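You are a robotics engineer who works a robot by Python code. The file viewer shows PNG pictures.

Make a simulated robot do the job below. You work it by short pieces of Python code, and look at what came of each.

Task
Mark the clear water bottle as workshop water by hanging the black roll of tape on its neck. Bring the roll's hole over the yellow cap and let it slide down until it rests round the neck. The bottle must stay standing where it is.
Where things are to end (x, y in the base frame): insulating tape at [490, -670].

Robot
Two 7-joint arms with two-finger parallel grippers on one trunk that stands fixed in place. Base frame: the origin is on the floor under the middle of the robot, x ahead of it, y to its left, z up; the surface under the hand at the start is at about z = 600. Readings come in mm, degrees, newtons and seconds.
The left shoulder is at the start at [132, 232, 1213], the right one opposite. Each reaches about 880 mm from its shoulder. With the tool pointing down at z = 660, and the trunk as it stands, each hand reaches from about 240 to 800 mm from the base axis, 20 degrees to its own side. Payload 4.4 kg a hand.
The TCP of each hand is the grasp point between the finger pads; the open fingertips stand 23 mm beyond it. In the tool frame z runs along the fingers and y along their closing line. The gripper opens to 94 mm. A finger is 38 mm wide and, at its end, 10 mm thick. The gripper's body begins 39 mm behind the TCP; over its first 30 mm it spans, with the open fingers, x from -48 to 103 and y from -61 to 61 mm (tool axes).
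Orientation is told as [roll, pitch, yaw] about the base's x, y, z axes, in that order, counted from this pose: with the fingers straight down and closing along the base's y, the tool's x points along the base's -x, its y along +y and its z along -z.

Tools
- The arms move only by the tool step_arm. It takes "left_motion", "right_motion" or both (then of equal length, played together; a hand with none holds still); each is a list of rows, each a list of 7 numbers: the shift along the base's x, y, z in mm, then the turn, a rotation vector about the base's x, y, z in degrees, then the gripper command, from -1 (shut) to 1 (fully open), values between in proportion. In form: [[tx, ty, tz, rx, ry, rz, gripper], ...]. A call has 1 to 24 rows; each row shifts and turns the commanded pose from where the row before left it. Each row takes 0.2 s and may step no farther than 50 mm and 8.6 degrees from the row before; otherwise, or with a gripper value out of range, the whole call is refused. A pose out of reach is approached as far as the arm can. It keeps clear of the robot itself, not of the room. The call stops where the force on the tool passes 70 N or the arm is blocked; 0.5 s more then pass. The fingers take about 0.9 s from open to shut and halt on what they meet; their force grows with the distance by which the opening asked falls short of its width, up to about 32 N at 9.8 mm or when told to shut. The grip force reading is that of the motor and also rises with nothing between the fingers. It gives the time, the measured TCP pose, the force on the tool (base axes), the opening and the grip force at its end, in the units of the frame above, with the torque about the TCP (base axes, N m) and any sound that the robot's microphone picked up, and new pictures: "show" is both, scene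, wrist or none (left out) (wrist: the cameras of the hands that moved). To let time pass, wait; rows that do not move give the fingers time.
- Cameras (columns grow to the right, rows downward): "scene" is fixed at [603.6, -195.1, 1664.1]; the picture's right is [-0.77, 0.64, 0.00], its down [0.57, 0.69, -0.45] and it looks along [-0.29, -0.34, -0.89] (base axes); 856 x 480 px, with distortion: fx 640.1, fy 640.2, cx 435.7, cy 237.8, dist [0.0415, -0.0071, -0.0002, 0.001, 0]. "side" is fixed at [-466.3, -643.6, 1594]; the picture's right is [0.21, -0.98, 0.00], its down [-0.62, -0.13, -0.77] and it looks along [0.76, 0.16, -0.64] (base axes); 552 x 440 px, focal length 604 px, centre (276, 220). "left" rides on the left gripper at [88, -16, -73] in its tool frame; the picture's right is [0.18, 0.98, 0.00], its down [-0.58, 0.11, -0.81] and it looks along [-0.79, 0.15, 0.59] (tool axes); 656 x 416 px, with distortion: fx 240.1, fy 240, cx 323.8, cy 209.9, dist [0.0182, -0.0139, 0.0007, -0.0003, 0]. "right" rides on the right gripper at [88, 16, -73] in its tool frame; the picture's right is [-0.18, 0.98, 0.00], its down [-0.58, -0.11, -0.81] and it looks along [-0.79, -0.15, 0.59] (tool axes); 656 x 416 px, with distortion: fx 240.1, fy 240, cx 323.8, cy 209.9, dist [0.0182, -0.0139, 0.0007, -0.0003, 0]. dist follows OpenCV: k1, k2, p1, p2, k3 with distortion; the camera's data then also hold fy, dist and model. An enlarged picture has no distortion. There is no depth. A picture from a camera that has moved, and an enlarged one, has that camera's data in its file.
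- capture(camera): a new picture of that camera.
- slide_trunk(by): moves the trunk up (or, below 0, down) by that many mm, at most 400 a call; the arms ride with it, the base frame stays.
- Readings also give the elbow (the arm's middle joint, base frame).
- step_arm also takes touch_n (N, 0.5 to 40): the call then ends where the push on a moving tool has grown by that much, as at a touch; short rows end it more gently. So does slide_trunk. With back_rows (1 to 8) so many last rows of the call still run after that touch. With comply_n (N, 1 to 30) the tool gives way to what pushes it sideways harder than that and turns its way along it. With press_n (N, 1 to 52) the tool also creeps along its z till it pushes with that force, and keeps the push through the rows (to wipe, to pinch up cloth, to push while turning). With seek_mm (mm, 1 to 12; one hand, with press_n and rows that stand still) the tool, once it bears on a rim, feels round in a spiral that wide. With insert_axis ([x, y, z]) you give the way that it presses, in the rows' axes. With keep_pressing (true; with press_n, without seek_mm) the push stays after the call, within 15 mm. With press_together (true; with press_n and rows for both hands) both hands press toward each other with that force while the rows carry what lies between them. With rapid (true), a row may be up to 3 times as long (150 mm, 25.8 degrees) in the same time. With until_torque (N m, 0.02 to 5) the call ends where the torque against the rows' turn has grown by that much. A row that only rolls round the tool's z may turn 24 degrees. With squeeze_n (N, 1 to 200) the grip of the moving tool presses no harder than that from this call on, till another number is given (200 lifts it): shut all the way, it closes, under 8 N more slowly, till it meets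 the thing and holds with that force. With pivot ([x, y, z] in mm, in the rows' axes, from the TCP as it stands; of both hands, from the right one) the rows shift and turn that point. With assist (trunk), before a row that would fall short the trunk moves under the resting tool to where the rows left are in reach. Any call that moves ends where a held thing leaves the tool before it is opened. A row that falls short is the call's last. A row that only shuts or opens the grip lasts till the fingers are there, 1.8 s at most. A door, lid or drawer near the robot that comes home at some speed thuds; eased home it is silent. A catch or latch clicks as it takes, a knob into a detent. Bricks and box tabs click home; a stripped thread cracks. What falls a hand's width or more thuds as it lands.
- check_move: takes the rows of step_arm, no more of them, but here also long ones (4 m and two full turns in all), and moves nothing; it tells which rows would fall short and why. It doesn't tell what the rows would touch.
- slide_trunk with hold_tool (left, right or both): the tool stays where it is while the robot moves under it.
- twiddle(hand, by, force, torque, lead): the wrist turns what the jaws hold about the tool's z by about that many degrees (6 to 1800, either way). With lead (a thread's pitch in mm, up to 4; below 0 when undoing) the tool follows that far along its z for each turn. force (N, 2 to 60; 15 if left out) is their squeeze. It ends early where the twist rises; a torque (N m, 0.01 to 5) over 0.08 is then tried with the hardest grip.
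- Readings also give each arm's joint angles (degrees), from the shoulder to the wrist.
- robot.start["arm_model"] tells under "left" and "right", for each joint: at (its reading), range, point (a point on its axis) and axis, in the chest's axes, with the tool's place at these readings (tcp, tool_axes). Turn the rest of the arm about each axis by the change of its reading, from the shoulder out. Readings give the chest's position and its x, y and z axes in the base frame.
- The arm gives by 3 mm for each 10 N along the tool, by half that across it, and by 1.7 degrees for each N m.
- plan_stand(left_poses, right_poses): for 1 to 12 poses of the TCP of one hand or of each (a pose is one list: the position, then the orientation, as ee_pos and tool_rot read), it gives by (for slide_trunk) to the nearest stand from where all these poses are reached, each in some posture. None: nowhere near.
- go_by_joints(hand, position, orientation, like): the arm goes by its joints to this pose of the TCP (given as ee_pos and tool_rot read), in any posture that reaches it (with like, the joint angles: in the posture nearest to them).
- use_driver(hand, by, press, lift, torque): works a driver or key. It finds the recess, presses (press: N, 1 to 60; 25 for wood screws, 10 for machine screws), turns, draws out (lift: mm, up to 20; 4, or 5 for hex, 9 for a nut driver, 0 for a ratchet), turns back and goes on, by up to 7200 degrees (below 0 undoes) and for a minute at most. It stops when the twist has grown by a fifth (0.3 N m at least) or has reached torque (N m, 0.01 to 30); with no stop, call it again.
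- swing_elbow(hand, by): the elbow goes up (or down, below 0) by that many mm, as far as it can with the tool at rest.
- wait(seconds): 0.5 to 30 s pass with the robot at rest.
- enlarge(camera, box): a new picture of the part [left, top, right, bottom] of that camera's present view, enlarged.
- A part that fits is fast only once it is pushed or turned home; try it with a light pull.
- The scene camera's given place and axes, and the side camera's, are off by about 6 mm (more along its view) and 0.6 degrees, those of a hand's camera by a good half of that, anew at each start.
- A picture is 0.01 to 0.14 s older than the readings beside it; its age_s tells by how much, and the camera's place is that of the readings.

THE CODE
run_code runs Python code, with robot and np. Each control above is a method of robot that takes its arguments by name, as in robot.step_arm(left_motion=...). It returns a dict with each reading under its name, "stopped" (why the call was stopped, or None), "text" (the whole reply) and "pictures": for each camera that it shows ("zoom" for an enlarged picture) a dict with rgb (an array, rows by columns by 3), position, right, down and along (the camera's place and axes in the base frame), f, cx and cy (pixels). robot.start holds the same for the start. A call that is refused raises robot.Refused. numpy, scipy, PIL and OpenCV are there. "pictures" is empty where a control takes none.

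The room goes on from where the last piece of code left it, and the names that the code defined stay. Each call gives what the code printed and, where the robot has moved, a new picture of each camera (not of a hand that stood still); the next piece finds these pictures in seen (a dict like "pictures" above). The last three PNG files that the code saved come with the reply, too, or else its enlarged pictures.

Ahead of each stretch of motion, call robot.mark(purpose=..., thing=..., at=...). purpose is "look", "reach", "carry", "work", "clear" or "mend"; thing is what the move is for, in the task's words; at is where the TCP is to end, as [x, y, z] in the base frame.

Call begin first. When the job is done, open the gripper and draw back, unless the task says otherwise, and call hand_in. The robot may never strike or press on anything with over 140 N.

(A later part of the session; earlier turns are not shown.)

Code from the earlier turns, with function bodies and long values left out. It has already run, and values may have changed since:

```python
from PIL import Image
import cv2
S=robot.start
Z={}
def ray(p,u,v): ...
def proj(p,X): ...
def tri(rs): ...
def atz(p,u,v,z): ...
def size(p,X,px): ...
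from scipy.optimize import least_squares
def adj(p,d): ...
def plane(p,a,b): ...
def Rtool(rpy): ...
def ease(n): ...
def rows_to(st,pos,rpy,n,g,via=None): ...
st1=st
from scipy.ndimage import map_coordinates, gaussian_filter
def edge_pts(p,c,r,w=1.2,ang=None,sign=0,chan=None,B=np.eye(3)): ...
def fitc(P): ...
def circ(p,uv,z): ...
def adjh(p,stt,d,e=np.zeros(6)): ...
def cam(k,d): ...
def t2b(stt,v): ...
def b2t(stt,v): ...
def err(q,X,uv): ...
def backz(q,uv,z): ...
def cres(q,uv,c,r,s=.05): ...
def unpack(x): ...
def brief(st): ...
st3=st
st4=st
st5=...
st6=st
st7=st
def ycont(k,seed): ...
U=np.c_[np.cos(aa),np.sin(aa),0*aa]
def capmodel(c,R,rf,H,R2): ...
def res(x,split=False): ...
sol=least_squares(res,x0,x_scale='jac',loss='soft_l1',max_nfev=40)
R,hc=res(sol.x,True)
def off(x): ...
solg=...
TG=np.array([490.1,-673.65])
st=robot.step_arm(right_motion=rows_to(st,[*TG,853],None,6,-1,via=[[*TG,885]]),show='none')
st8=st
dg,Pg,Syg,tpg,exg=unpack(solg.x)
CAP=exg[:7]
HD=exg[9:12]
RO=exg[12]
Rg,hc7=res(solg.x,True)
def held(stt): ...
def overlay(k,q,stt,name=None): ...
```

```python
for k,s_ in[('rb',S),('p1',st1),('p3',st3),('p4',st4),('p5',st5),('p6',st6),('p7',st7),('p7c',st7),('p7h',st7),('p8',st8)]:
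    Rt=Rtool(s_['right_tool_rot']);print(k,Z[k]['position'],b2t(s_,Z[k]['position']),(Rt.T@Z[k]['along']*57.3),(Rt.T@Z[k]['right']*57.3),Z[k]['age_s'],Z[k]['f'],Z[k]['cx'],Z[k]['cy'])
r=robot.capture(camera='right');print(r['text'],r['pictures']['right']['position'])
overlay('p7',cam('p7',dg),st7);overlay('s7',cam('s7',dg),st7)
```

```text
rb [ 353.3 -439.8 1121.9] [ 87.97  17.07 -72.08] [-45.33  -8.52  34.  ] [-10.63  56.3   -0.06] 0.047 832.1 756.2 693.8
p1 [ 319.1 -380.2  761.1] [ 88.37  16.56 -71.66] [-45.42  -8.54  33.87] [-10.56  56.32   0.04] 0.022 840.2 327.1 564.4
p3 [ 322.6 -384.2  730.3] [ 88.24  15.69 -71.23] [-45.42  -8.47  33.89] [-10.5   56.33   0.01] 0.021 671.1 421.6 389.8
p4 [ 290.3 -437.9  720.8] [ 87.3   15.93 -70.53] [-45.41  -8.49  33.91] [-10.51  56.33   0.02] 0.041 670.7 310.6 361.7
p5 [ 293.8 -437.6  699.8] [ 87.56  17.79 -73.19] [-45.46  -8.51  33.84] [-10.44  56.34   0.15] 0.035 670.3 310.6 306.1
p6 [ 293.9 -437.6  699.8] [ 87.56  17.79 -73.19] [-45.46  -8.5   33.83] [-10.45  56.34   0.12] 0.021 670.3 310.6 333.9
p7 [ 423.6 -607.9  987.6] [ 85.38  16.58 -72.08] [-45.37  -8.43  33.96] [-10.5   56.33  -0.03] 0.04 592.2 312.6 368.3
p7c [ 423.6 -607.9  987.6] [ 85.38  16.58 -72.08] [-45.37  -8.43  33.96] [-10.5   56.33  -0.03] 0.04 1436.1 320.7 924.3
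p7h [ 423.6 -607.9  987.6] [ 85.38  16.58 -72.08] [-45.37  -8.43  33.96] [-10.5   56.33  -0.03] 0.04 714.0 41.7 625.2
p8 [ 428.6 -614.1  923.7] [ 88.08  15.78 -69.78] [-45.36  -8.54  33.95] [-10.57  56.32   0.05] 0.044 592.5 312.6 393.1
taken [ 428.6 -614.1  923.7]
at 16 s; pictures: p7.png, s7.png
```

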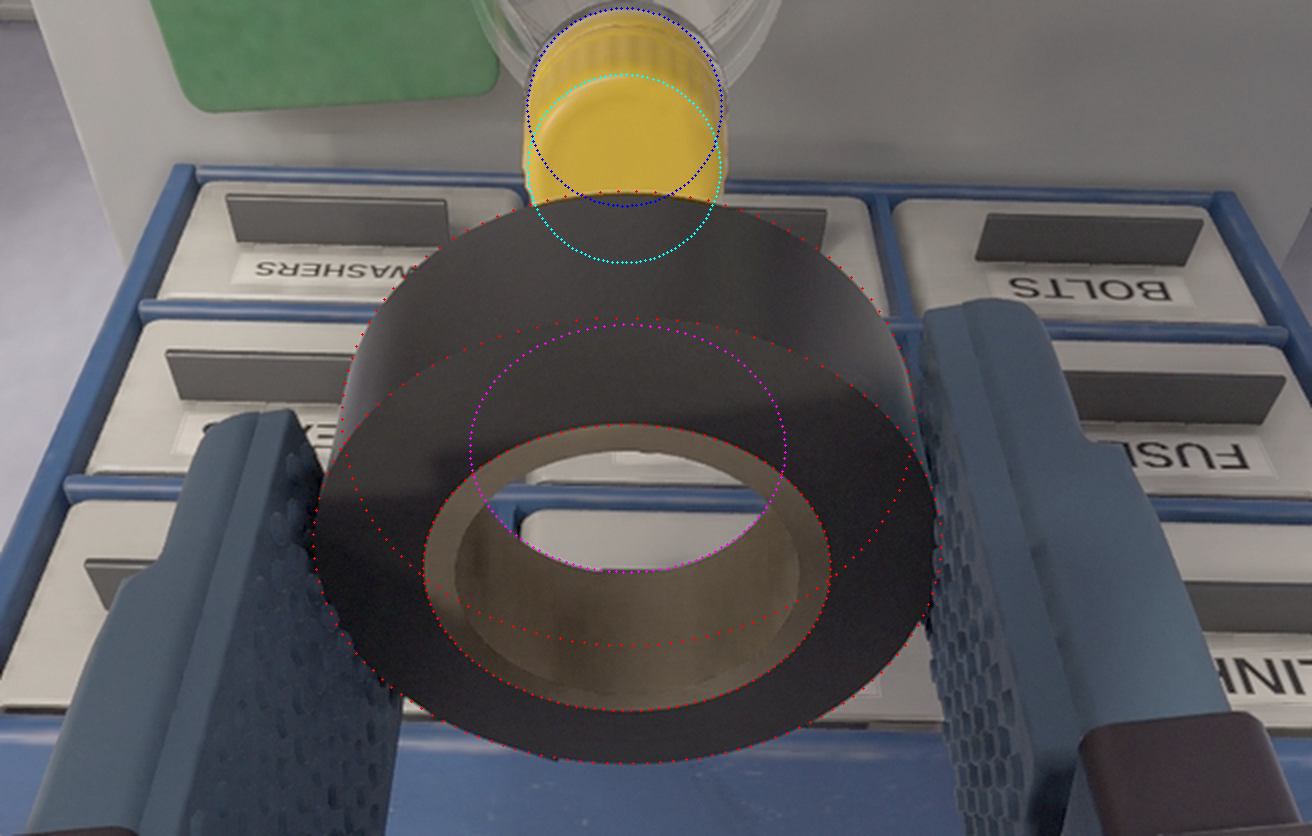

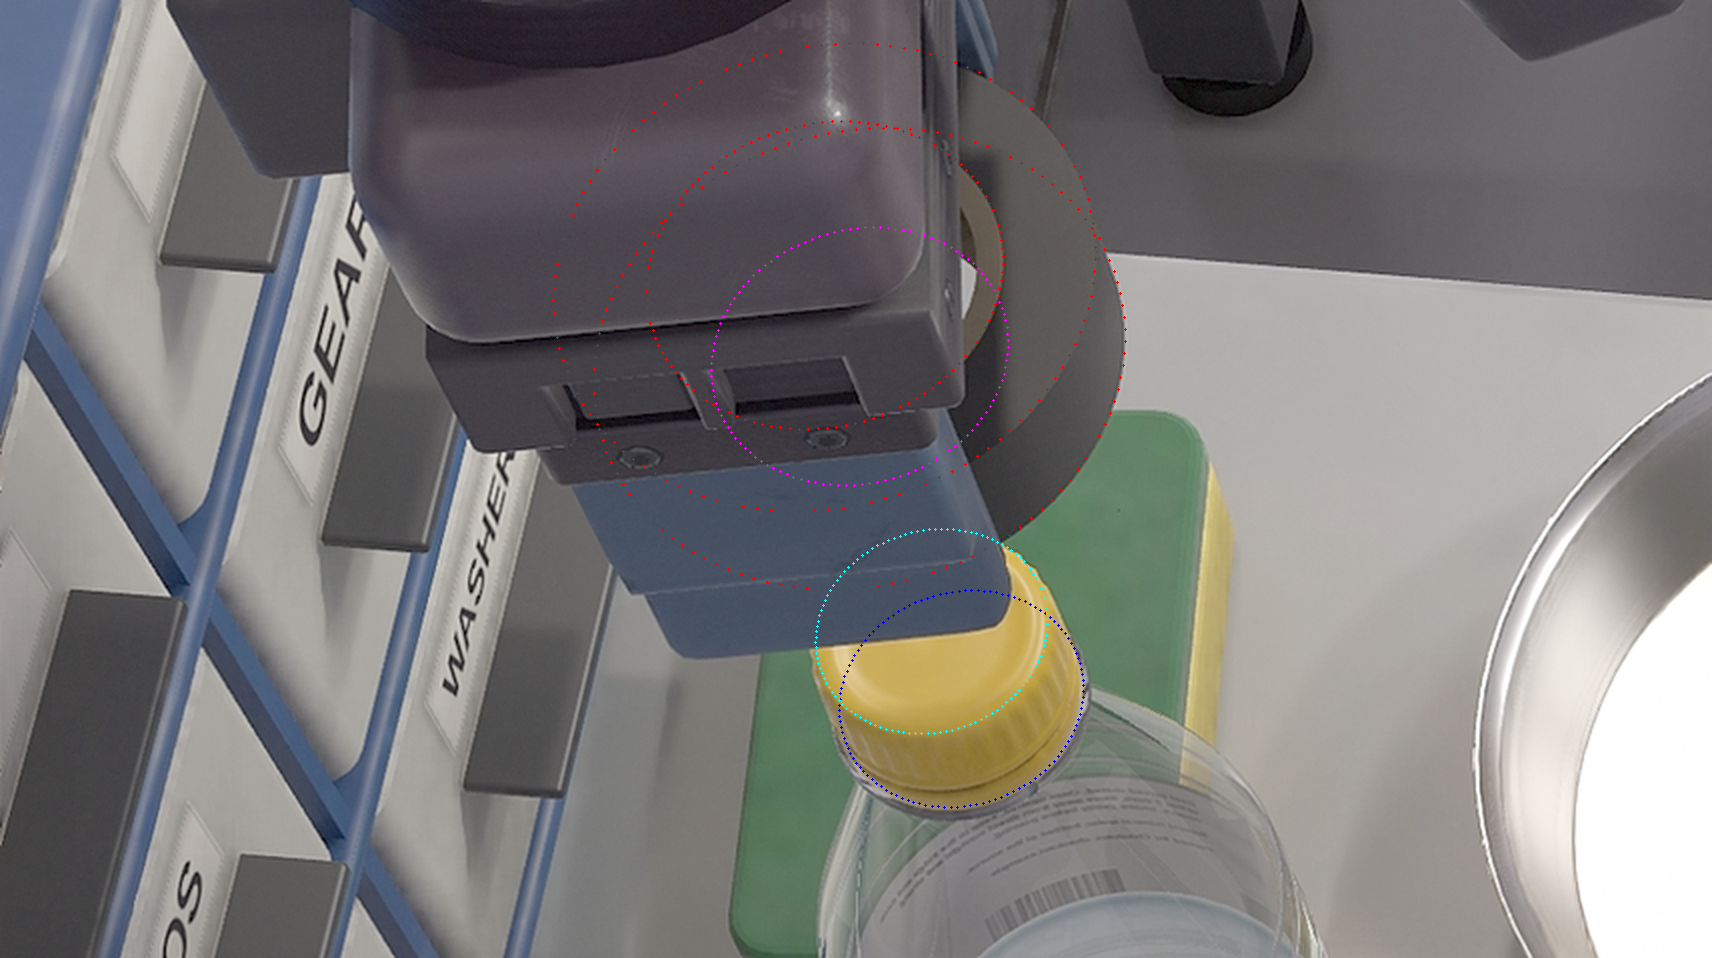

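```python
CAMOFF=cam('p7',dg)['position']-hc7
def angs_in(q,c,r,f):
    a=np.arange(0,360,3);uv=proj(q,c+r*U);return a[f(uv,proj(q,c)[0])]
def locate(ks,kd,kp,stt,h0,side=True,show=True):
    qs=adj(Z[ks],dg[0]);qd=adj(Z[kd],dg[1]);qp=adjh(Z[kp],stt,dg[2],dg[8]);h=np.array(h0,float)
    for w in (1.5,1.0):
        ob=[(qs,0,tpg[3],edge_pts(qs,h,tpg[3],w,np.arange(125,166,3),-1,[1,0,-1])),
            (qs,0,RO,edge_pts(qs,h,RO,w,np.arange(160,200,3),1)),
            (qs,19,RO,edge_pts(qs,h-[0,0,19],RO,w,np.arange(100,150,3),1))]
        if side: ob+=[(qd,19,RO,edge_pts(qd,h-[0,0,19],RO,w,np.arange(158,200,3),1)),(qd,0,tpg[3],edge_pts(qd,h,tpg[3],w,np.arange(190,225,3),-1,[1,0,0]))]
        def f(h):
            r=[]
            for q,dz,rad,uv in ob:
                if len(uv): r+=cres(q,uv,h-[0,0,dz],rad,.3)
            q=dict(qp,position=h+CAMOFF);M=proj(q,capmodel(CAP[:3],*CAP[3:]))
            hull=cv2.convexHull(M.astype(np.float32))[:,0]
            for pt in PTS:
                a=np.radians(np.arange(0,360,1.));n=np.c_[np.cos(a),np.sin(a)]
                r.append((n@pt-(M@n.T).max(0)).max()*140/q['f']/.25*np.sqrt(12/len(PTS)))
            return np.array(r)
        im=Z[kp]['rgb'].astype(float);im=gaussian_filter(im,(.7,.7,0));m=((im[...,0]-im[...,2])>0.55*im[...,0])&(im[...,0]>25)&(im[...,1]>.6*im[...,0])
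        PTS=PT
        s=least_squares(f,h,loss='soft_l1');h=s.x
    print('cap - hole',CAP[:3]-h,'rms',np.sqrt(np.mean(s.fun**2)),[len(o[3]) for o in ob])
    if show:
        global held
        held=lambda _:h
        overlay(ks,qs,stt);overlay(kd,qd,stt);overlay(kp,dict(qp,position=h+CAMOFF),stt)
    return h
PT=np.array([(630,219),(560,238),(700,237),(630,531),(570,519),(690,518)])/2
h8=locate('s8','d8','p8',st8,CAP[:3]+[2.2,-1.2,26.7])
```

```text
cap - hole [ -1.89   1.72 -27.  ] rms 0.5960184501716015 [14, 13, 15, 14, 12]
at 16 s; pictures: s8.png, d8.png, p8.png
```

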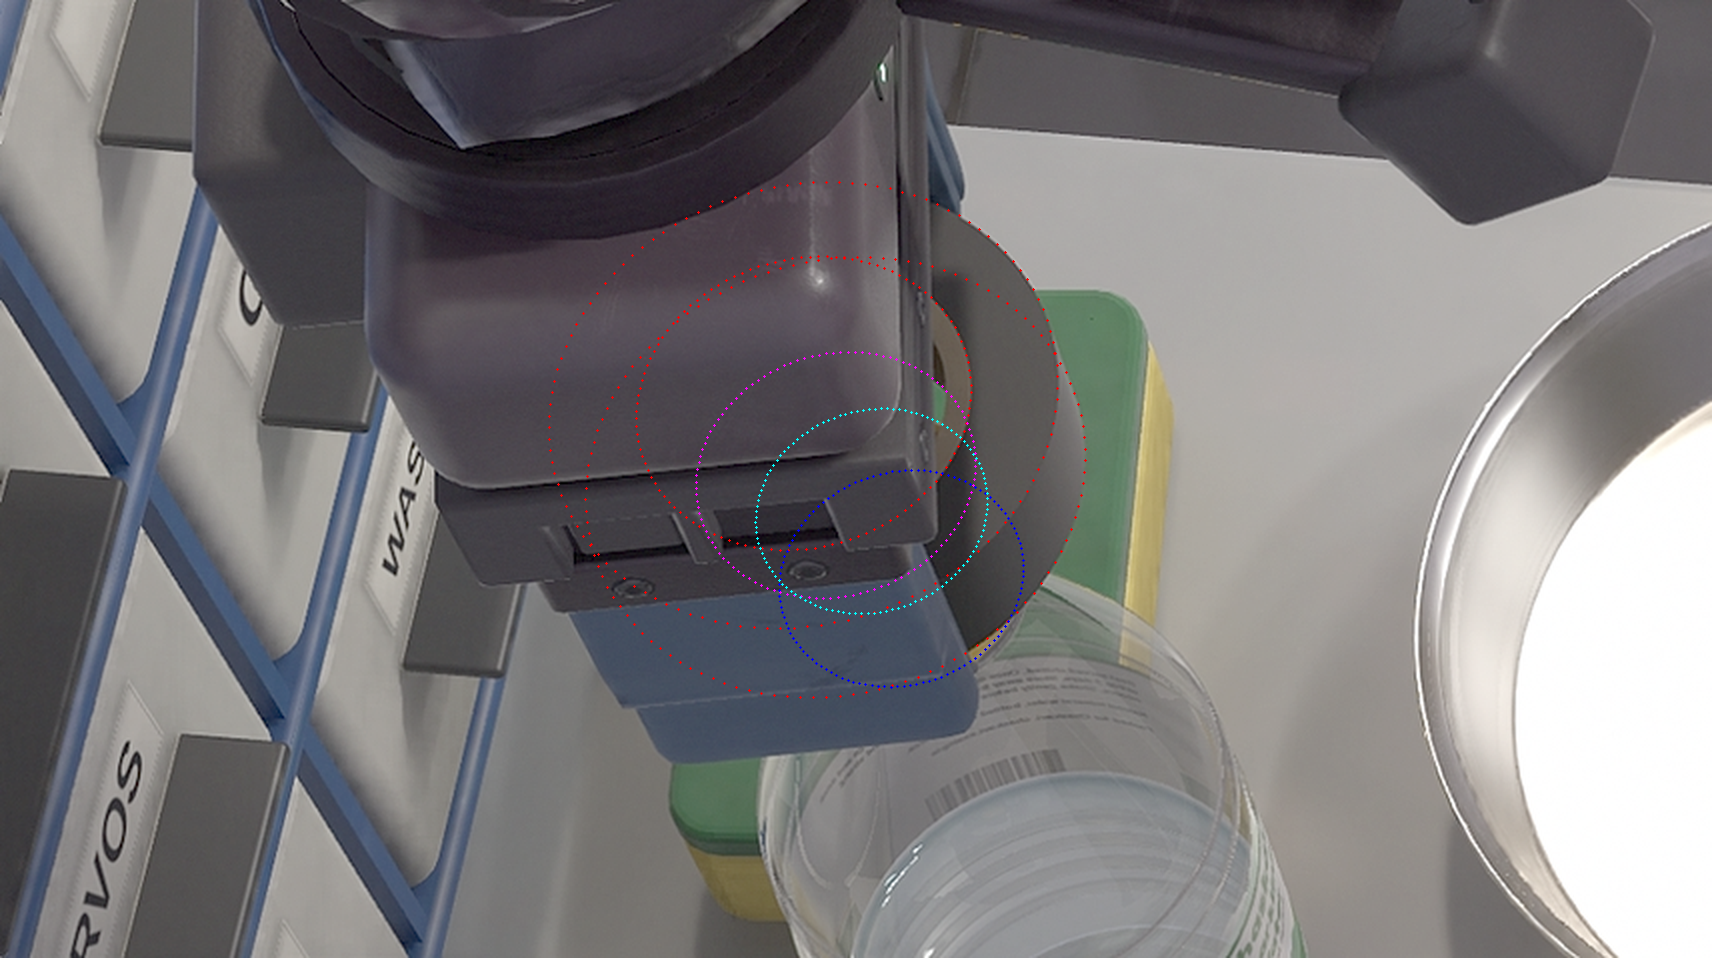

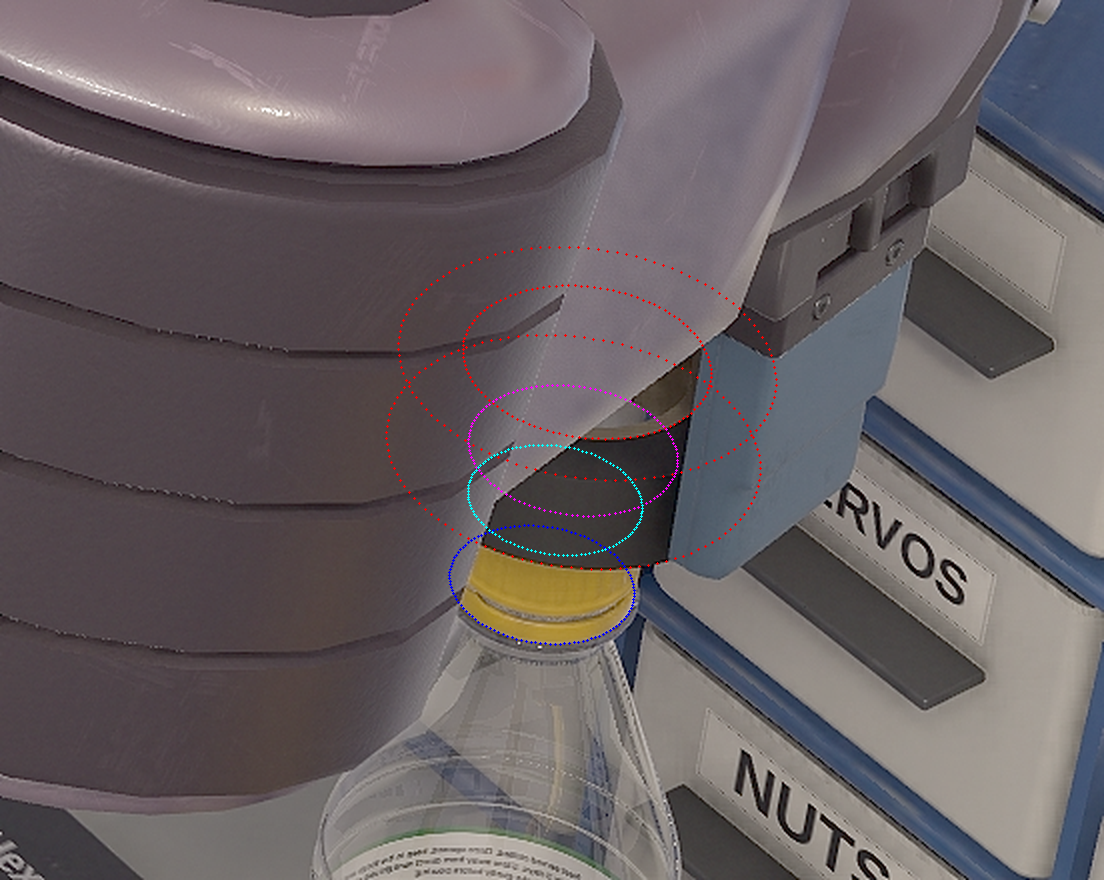

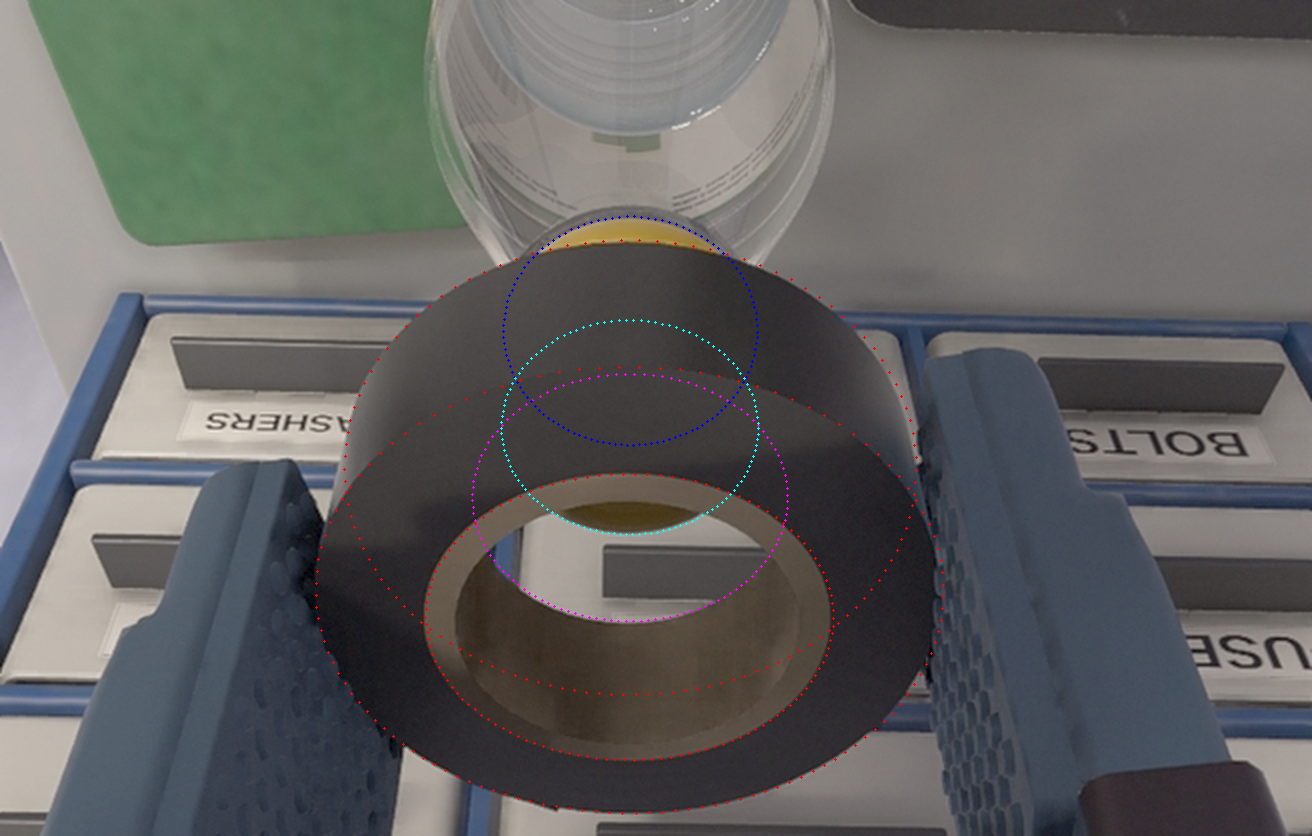

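```python
robot.mark(purpose='carry',thing='black roll of tape',at=[491.5,-674,808])
rows=[[-1.0,.9,-2,0,0,0,-1],[-.9,.8,-2.5,0,0,0,-1]]+[[0,0,-2.5,0,0,0,-1]]*3+[[0,0,-3.5,0,0,0,-1]]*3
st=robot.step_arm(right_motion=rows,touch_n=3,show='none');brief(st);st9=st
Z['s9']=robot.enlarge(camera='scene',box=[250,180,330,260])['pictures']['zoom']
Z['d9']=robot.enlarge(camera='side',box=[355,190,429,264])['pictures']['zoom']
Z['p9']=robot.enlarge(camera='right',box=[230,50,430,220])['pictures']['zoom']
h=h8+[-1.9,1.7,-22.5];held=lambda _:h
overlay('s9',adj(Z['s9'],dg[0]),st);overlay('d9',adj(Z['d9'],dg[1]),st);overlay('p9',dict(adjh(Z['p9'],st,dg[2],dg[8]),position=h+CAMOFF),st)
```

```text
{'t': 17.9, 'stopped': None, 'right_ee_pos': [490.9, -675.0, 831.3], 'right_tool_rot': [0.0, 0.0, -33.1], 'right_force': [-0.1, 0.5, -0.3], 'right_torque': [0.05, 0.0, 0.02], 'right_width': 60.8, 'right_gripper_force': 31.9, 'right_elbow': [161.6, -607.2, 1089.8]}
at 18 s; pictures: scene, right, side, s9.png, d9.png, p9.png
```

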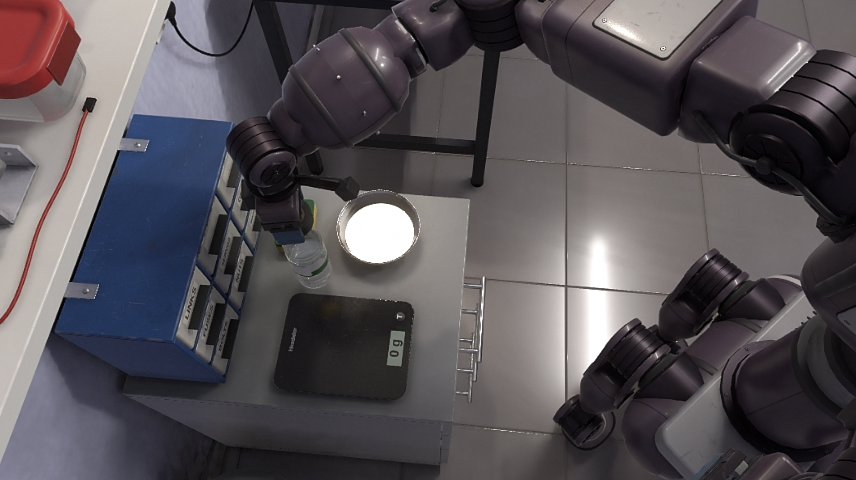

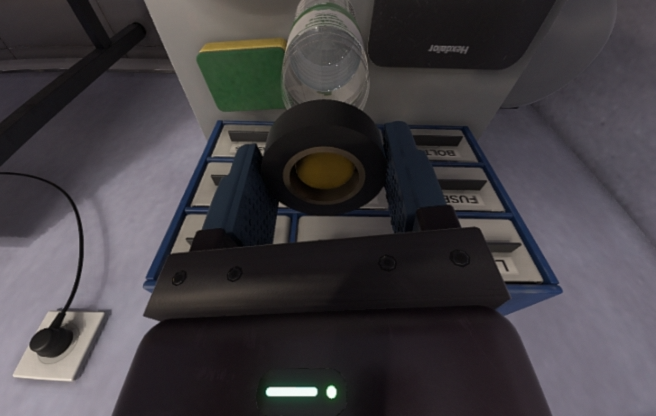

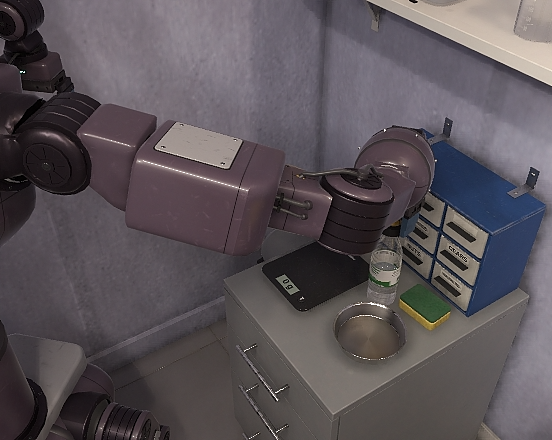

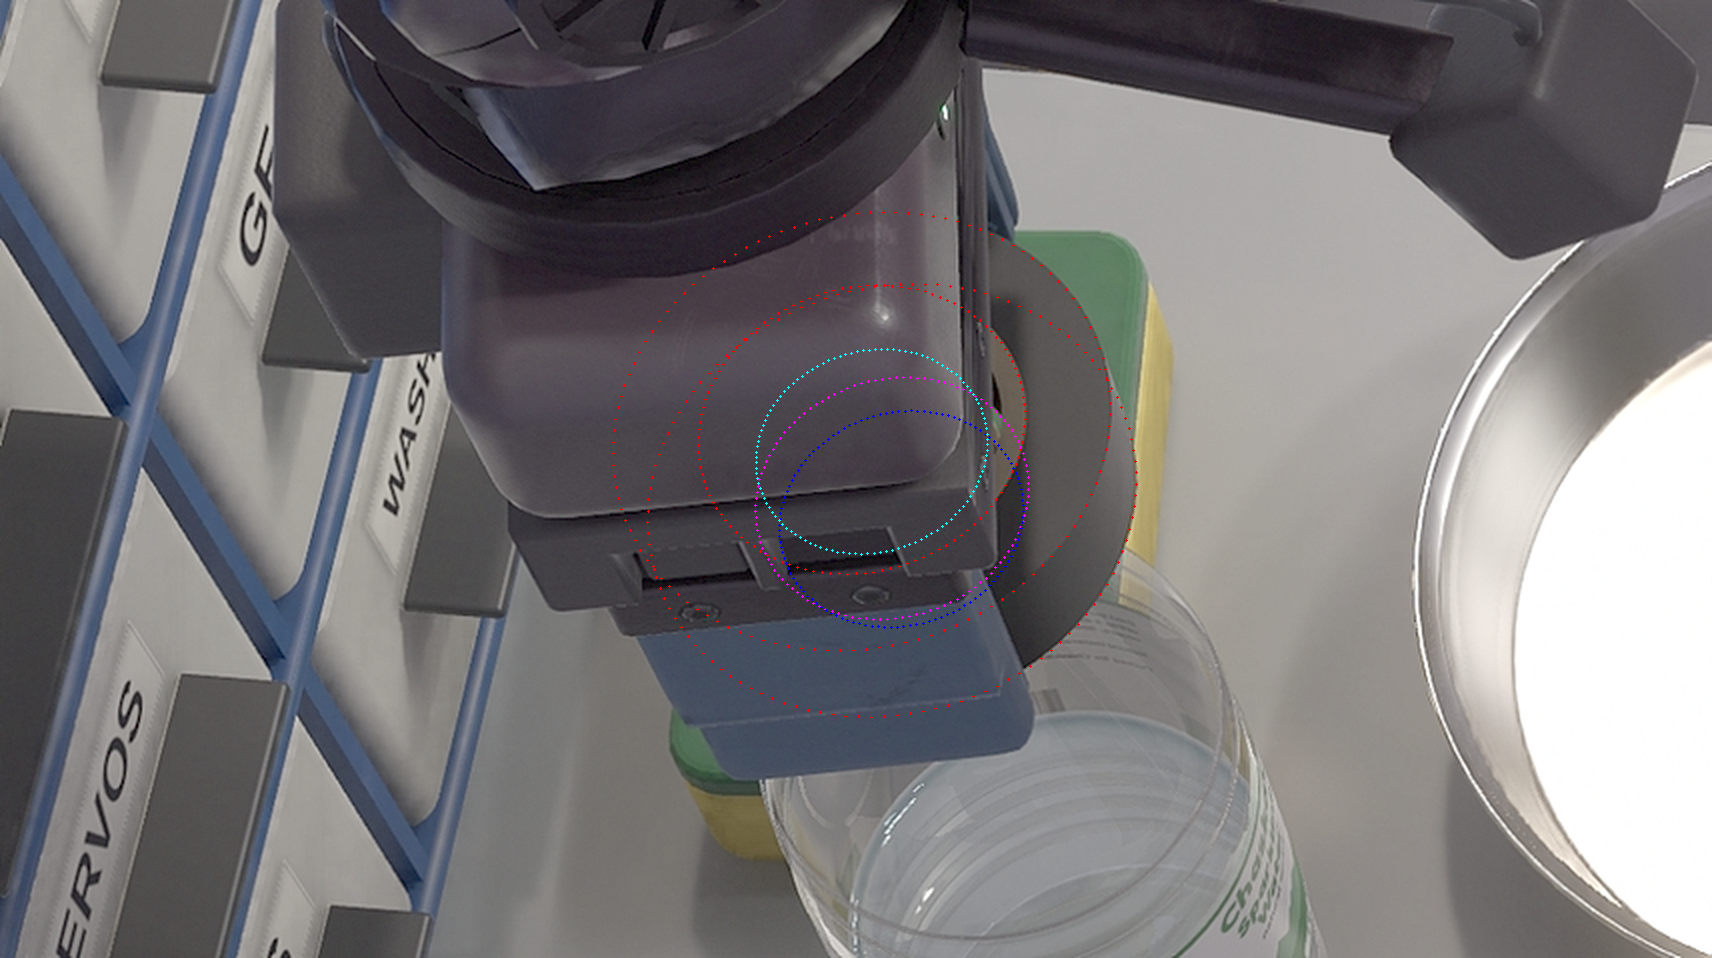

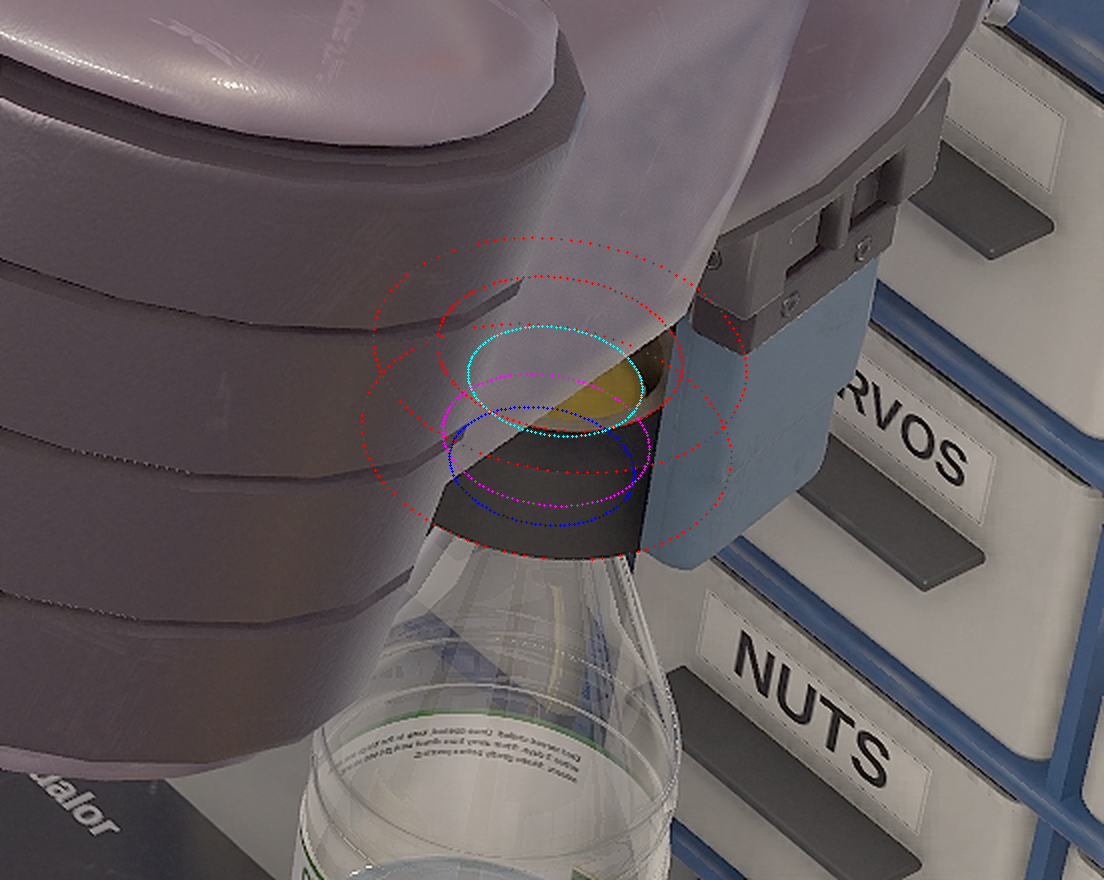

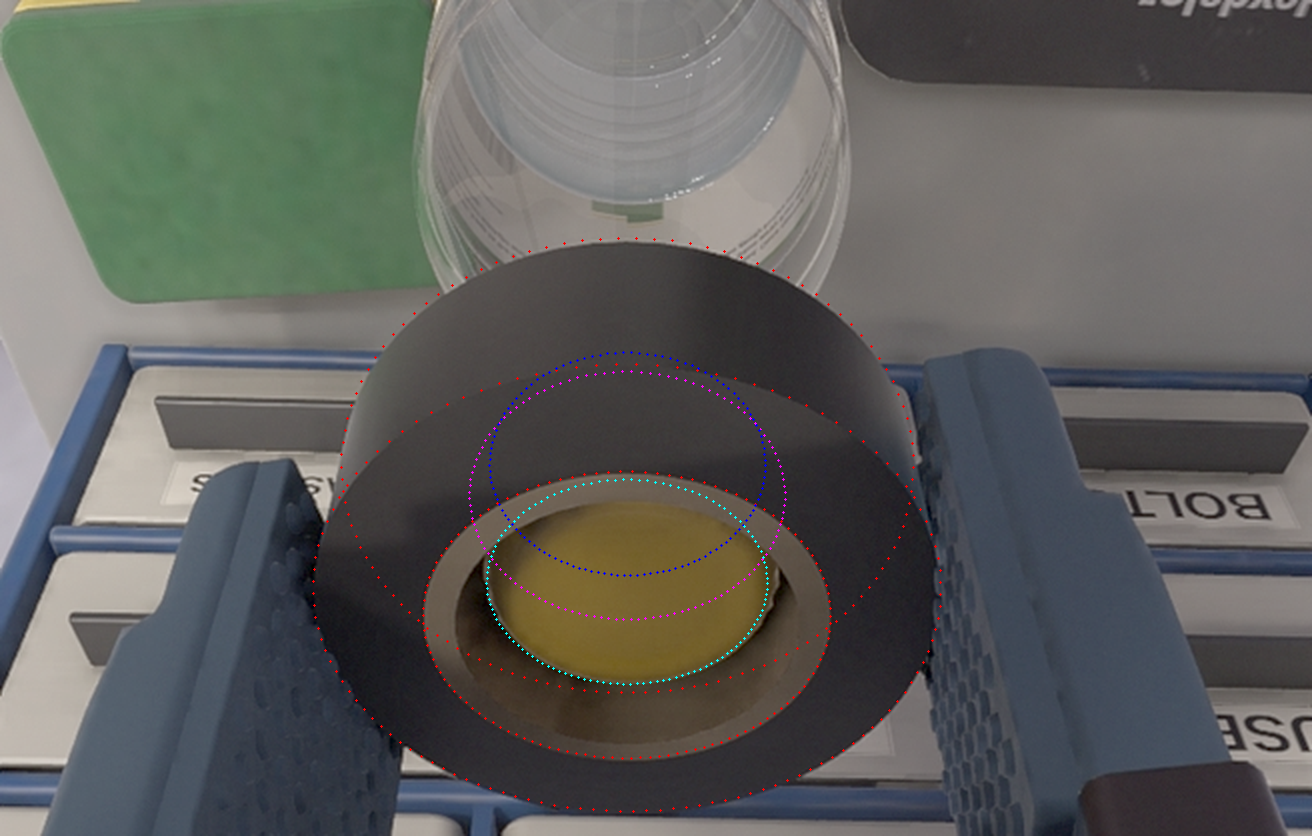

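```python
robot.mark(purpose='carry',thing='black roll of tape',at=[491.3,-674.5,806])
rows=[[.15,.25,-2.5,0,0,0,-1]]+[[0,0,-2.5,0,0,0,-1]]*6+[[0,0,-2,0,0,0,-1]]*8
st=robot.step_arm(right_motion=rows,touch_n=2.5,show='none');brief(st);st10=st
Z['d10']=robot.enlarge(camera='side',box=[355,200,429,274])['pictures']['zoom']
Z['p10']=robot.enlarge(camera='right',box=[230,70,430,250])['pictures']['zoom']
h=h8+[-1.75,1.95,st['right_ee_pos'][2]-853.8];held=lambda _:h;print('roll top below cap top',CAP[2]-h[2])
overlay('d10',adj(Z['d10'],dg[1]),st);overlay('p10',dict(adjh(Z['p10'],st,dg[2],dg[8]),position=h+CAMOFF),st);overlay('dc',adj(Z['dc'],dg[1]),st)
```

```text
{'t': 21.3, 'stopped': "stopped in row 15 (right hand): the force on the tool changed by as much as was asked; the commanded pose now lies on the row's line, as far along as the tool got", 'right_ee_pos': [491.0, -674.2, 802.3], 'right_tool_rot': [0.0, -0.1, -33.2], 'right_force': [0.5, 0.7, 0.6], 'right_torque': [0.02, -0.02, 0.01], 'right_width': 60.8, 'right_gripper_force': 32.3, 'right_elbow': [168.4, -600.4, 1068.1]}
roll top below cap top 24.499761157652983
at 21 s; pictures: scene, right, side, d10.png, p10.png, dc.png
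```

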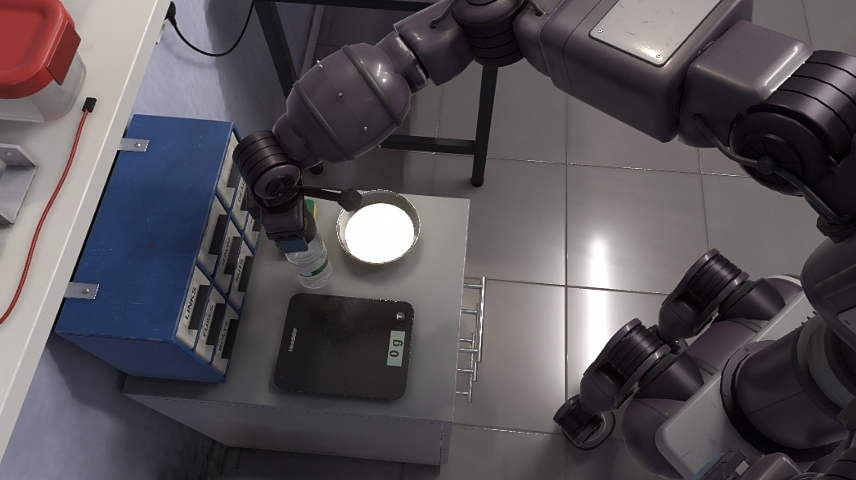

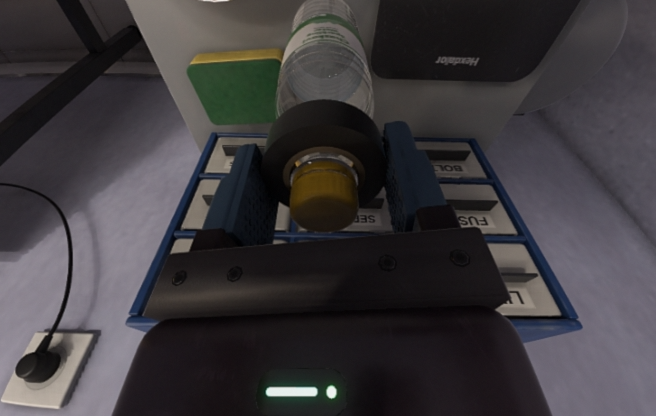

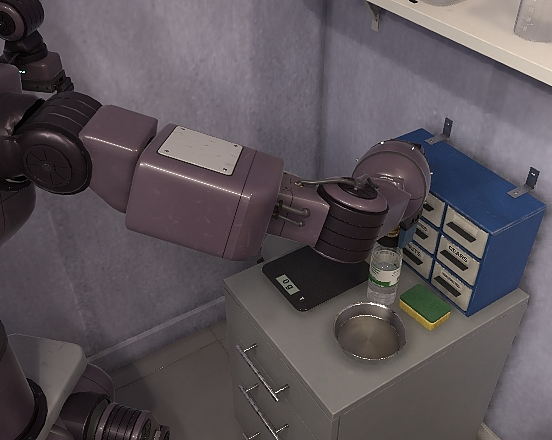

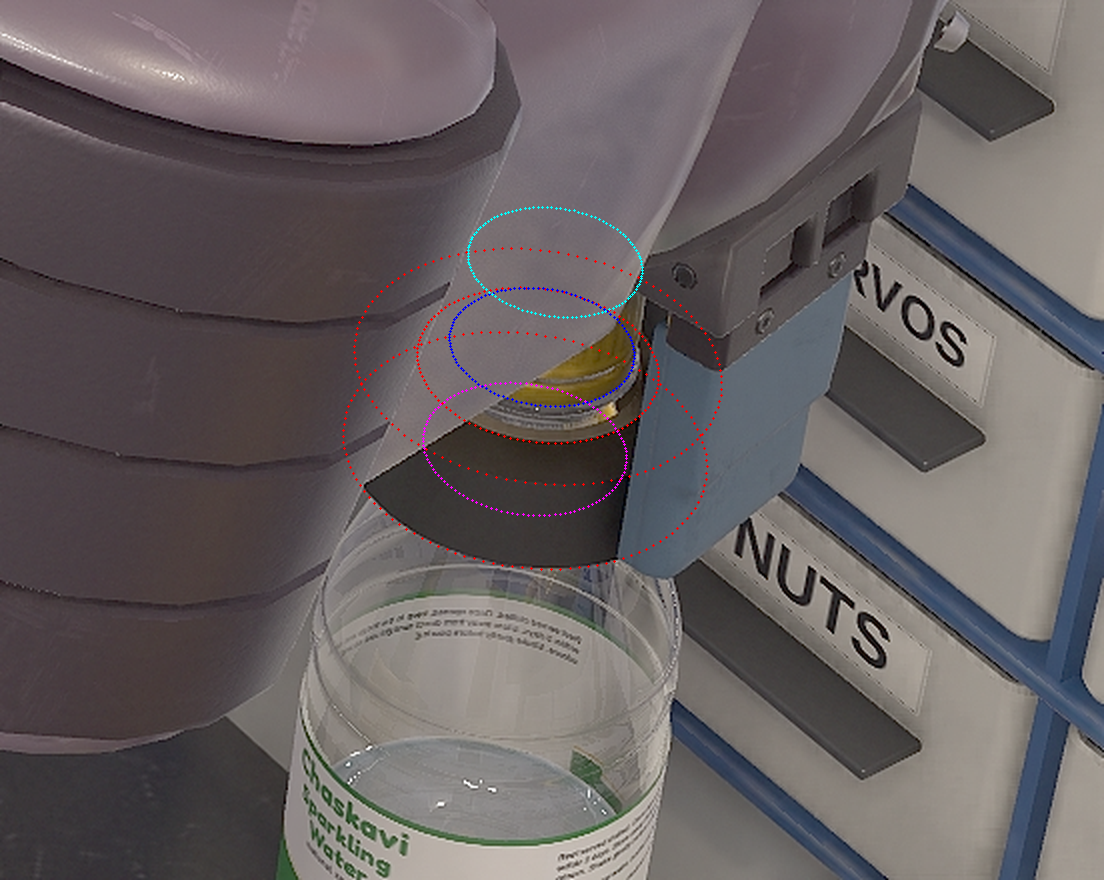

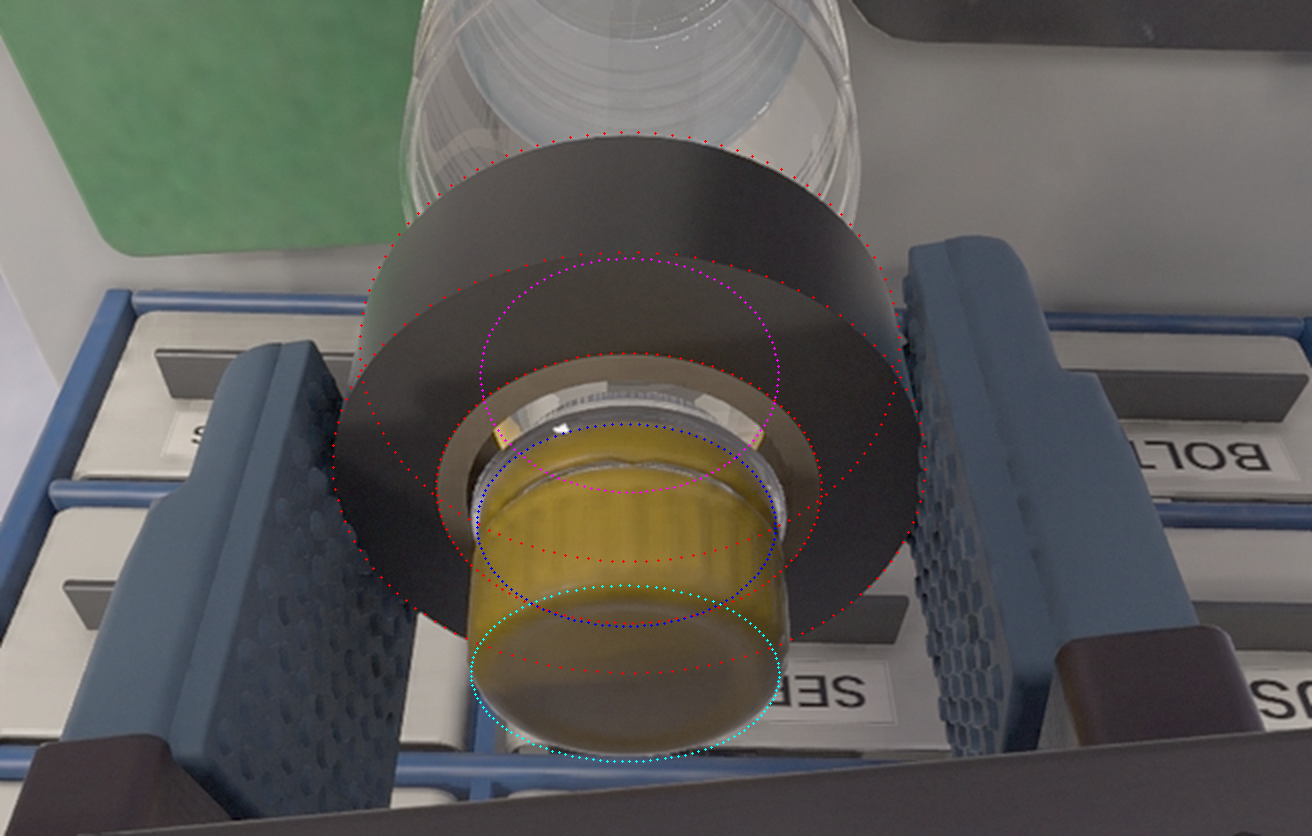

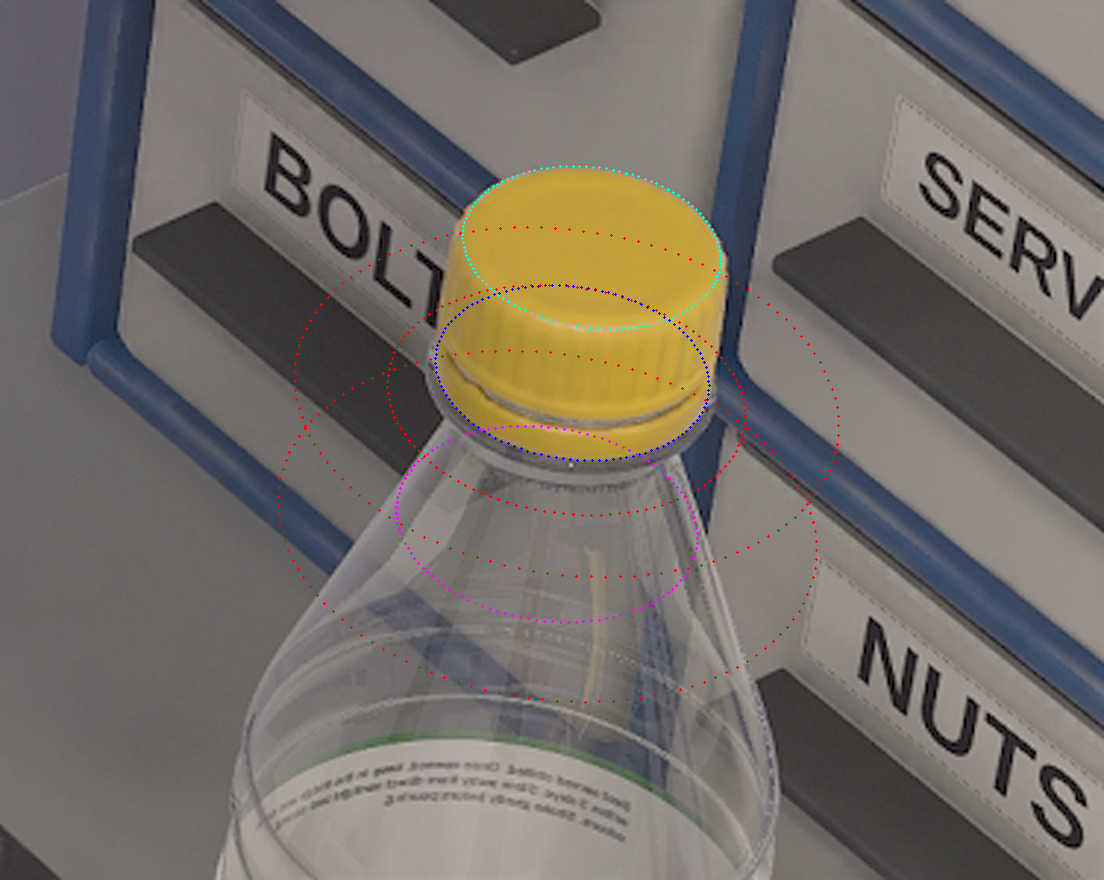

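```python
robot.mark(purpose='clear',thing='black roll of tape',at=[415,-600,920])
st=robot.step_arm(right_motion=[[0,0,0,0,0,0,1]],show='none');brief(st)
if st['right_width']>85:
    st=robot.step_arm(right_motion=rows_to(st,[415,-600,920],None,9,1,via=[[491,-674,895]]),show='none');print(st['text'])
Z['sE']=robot.enlarge(camera='scene',box=[255,195,355,295])['pictures']['zoom']
Z['dE']=robot.enlarge(camera='side',box=[340,210,440,310])['pictures']['zoom']
Image.fromarray(np.vstack([Z['sb']['rgb'],Z['sE']['rgb']])).save('cmp_s.png')
Image.fromarray(np.hstack([Z['db']['rgb'],Z['dE']['rgb']])).save('cmp_d.png')
```

```text
{'t': 22.2, 'stopped': None, 'right_ee_pos': [490.4, -675.5, 803.1], 'right_tool_rot': [0.0, -0.1, -33.2], 'right_force': [-0.6, -0.5, 0.1], 'right_torque': [0.0, -0.01, -0.02], 'right_width': 94.2, 'right_gripper_force': 0.1, 'right_elbow': [169.8, -598.9, 1070.4]}
t: 24.4
left_ee_pos: [387.9, -28.1, 1063.6]
left_tool_rot: [0.0, -0.1, 0.0]
left_force: [-0.4, 1.0, -0.8]
left_torque: [0.04, -0.01, 0.0]
left_width: 94.0
left_gripper_force: 0.0
left_joint angles: [158.7, 28.3, -123.2, 129.4, 132.1, -32.7, 89.3]
left_elbow: [361.9, 176.8, 1506.8]
right_ee_pos: [414.7, -598.6, 919.0]
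right_tool_rot: [-0.1, -0.2, -33.2]
right_force: [1.0, -0.1, 0.1]
right_torque: [-0.01, 0.02, -0.02]
right_width: 94.2
right_gripper_force: 0.1
right_joint angles: [-24.2, 86.6, 21.3, 106.9, 85.5, -74.6, 42.2]
right_elbow: [83.0, -620.3, 1176.2]
right joints allow a turn about the tool's z of: [130.0, -210.0]
trunk travel left (down, up): [-189.0, 199.0]
chest position: [93.5, -0.8, 1181.1]
chest axes: [[0.9691, 0.0, -0.2465], [0.0, 1.0, -0.0001], [0.2465, 0.0001, 0.9691]]
at 24 s; pictures: scene, right, side, cmp_s.png, cmp_d.png
```

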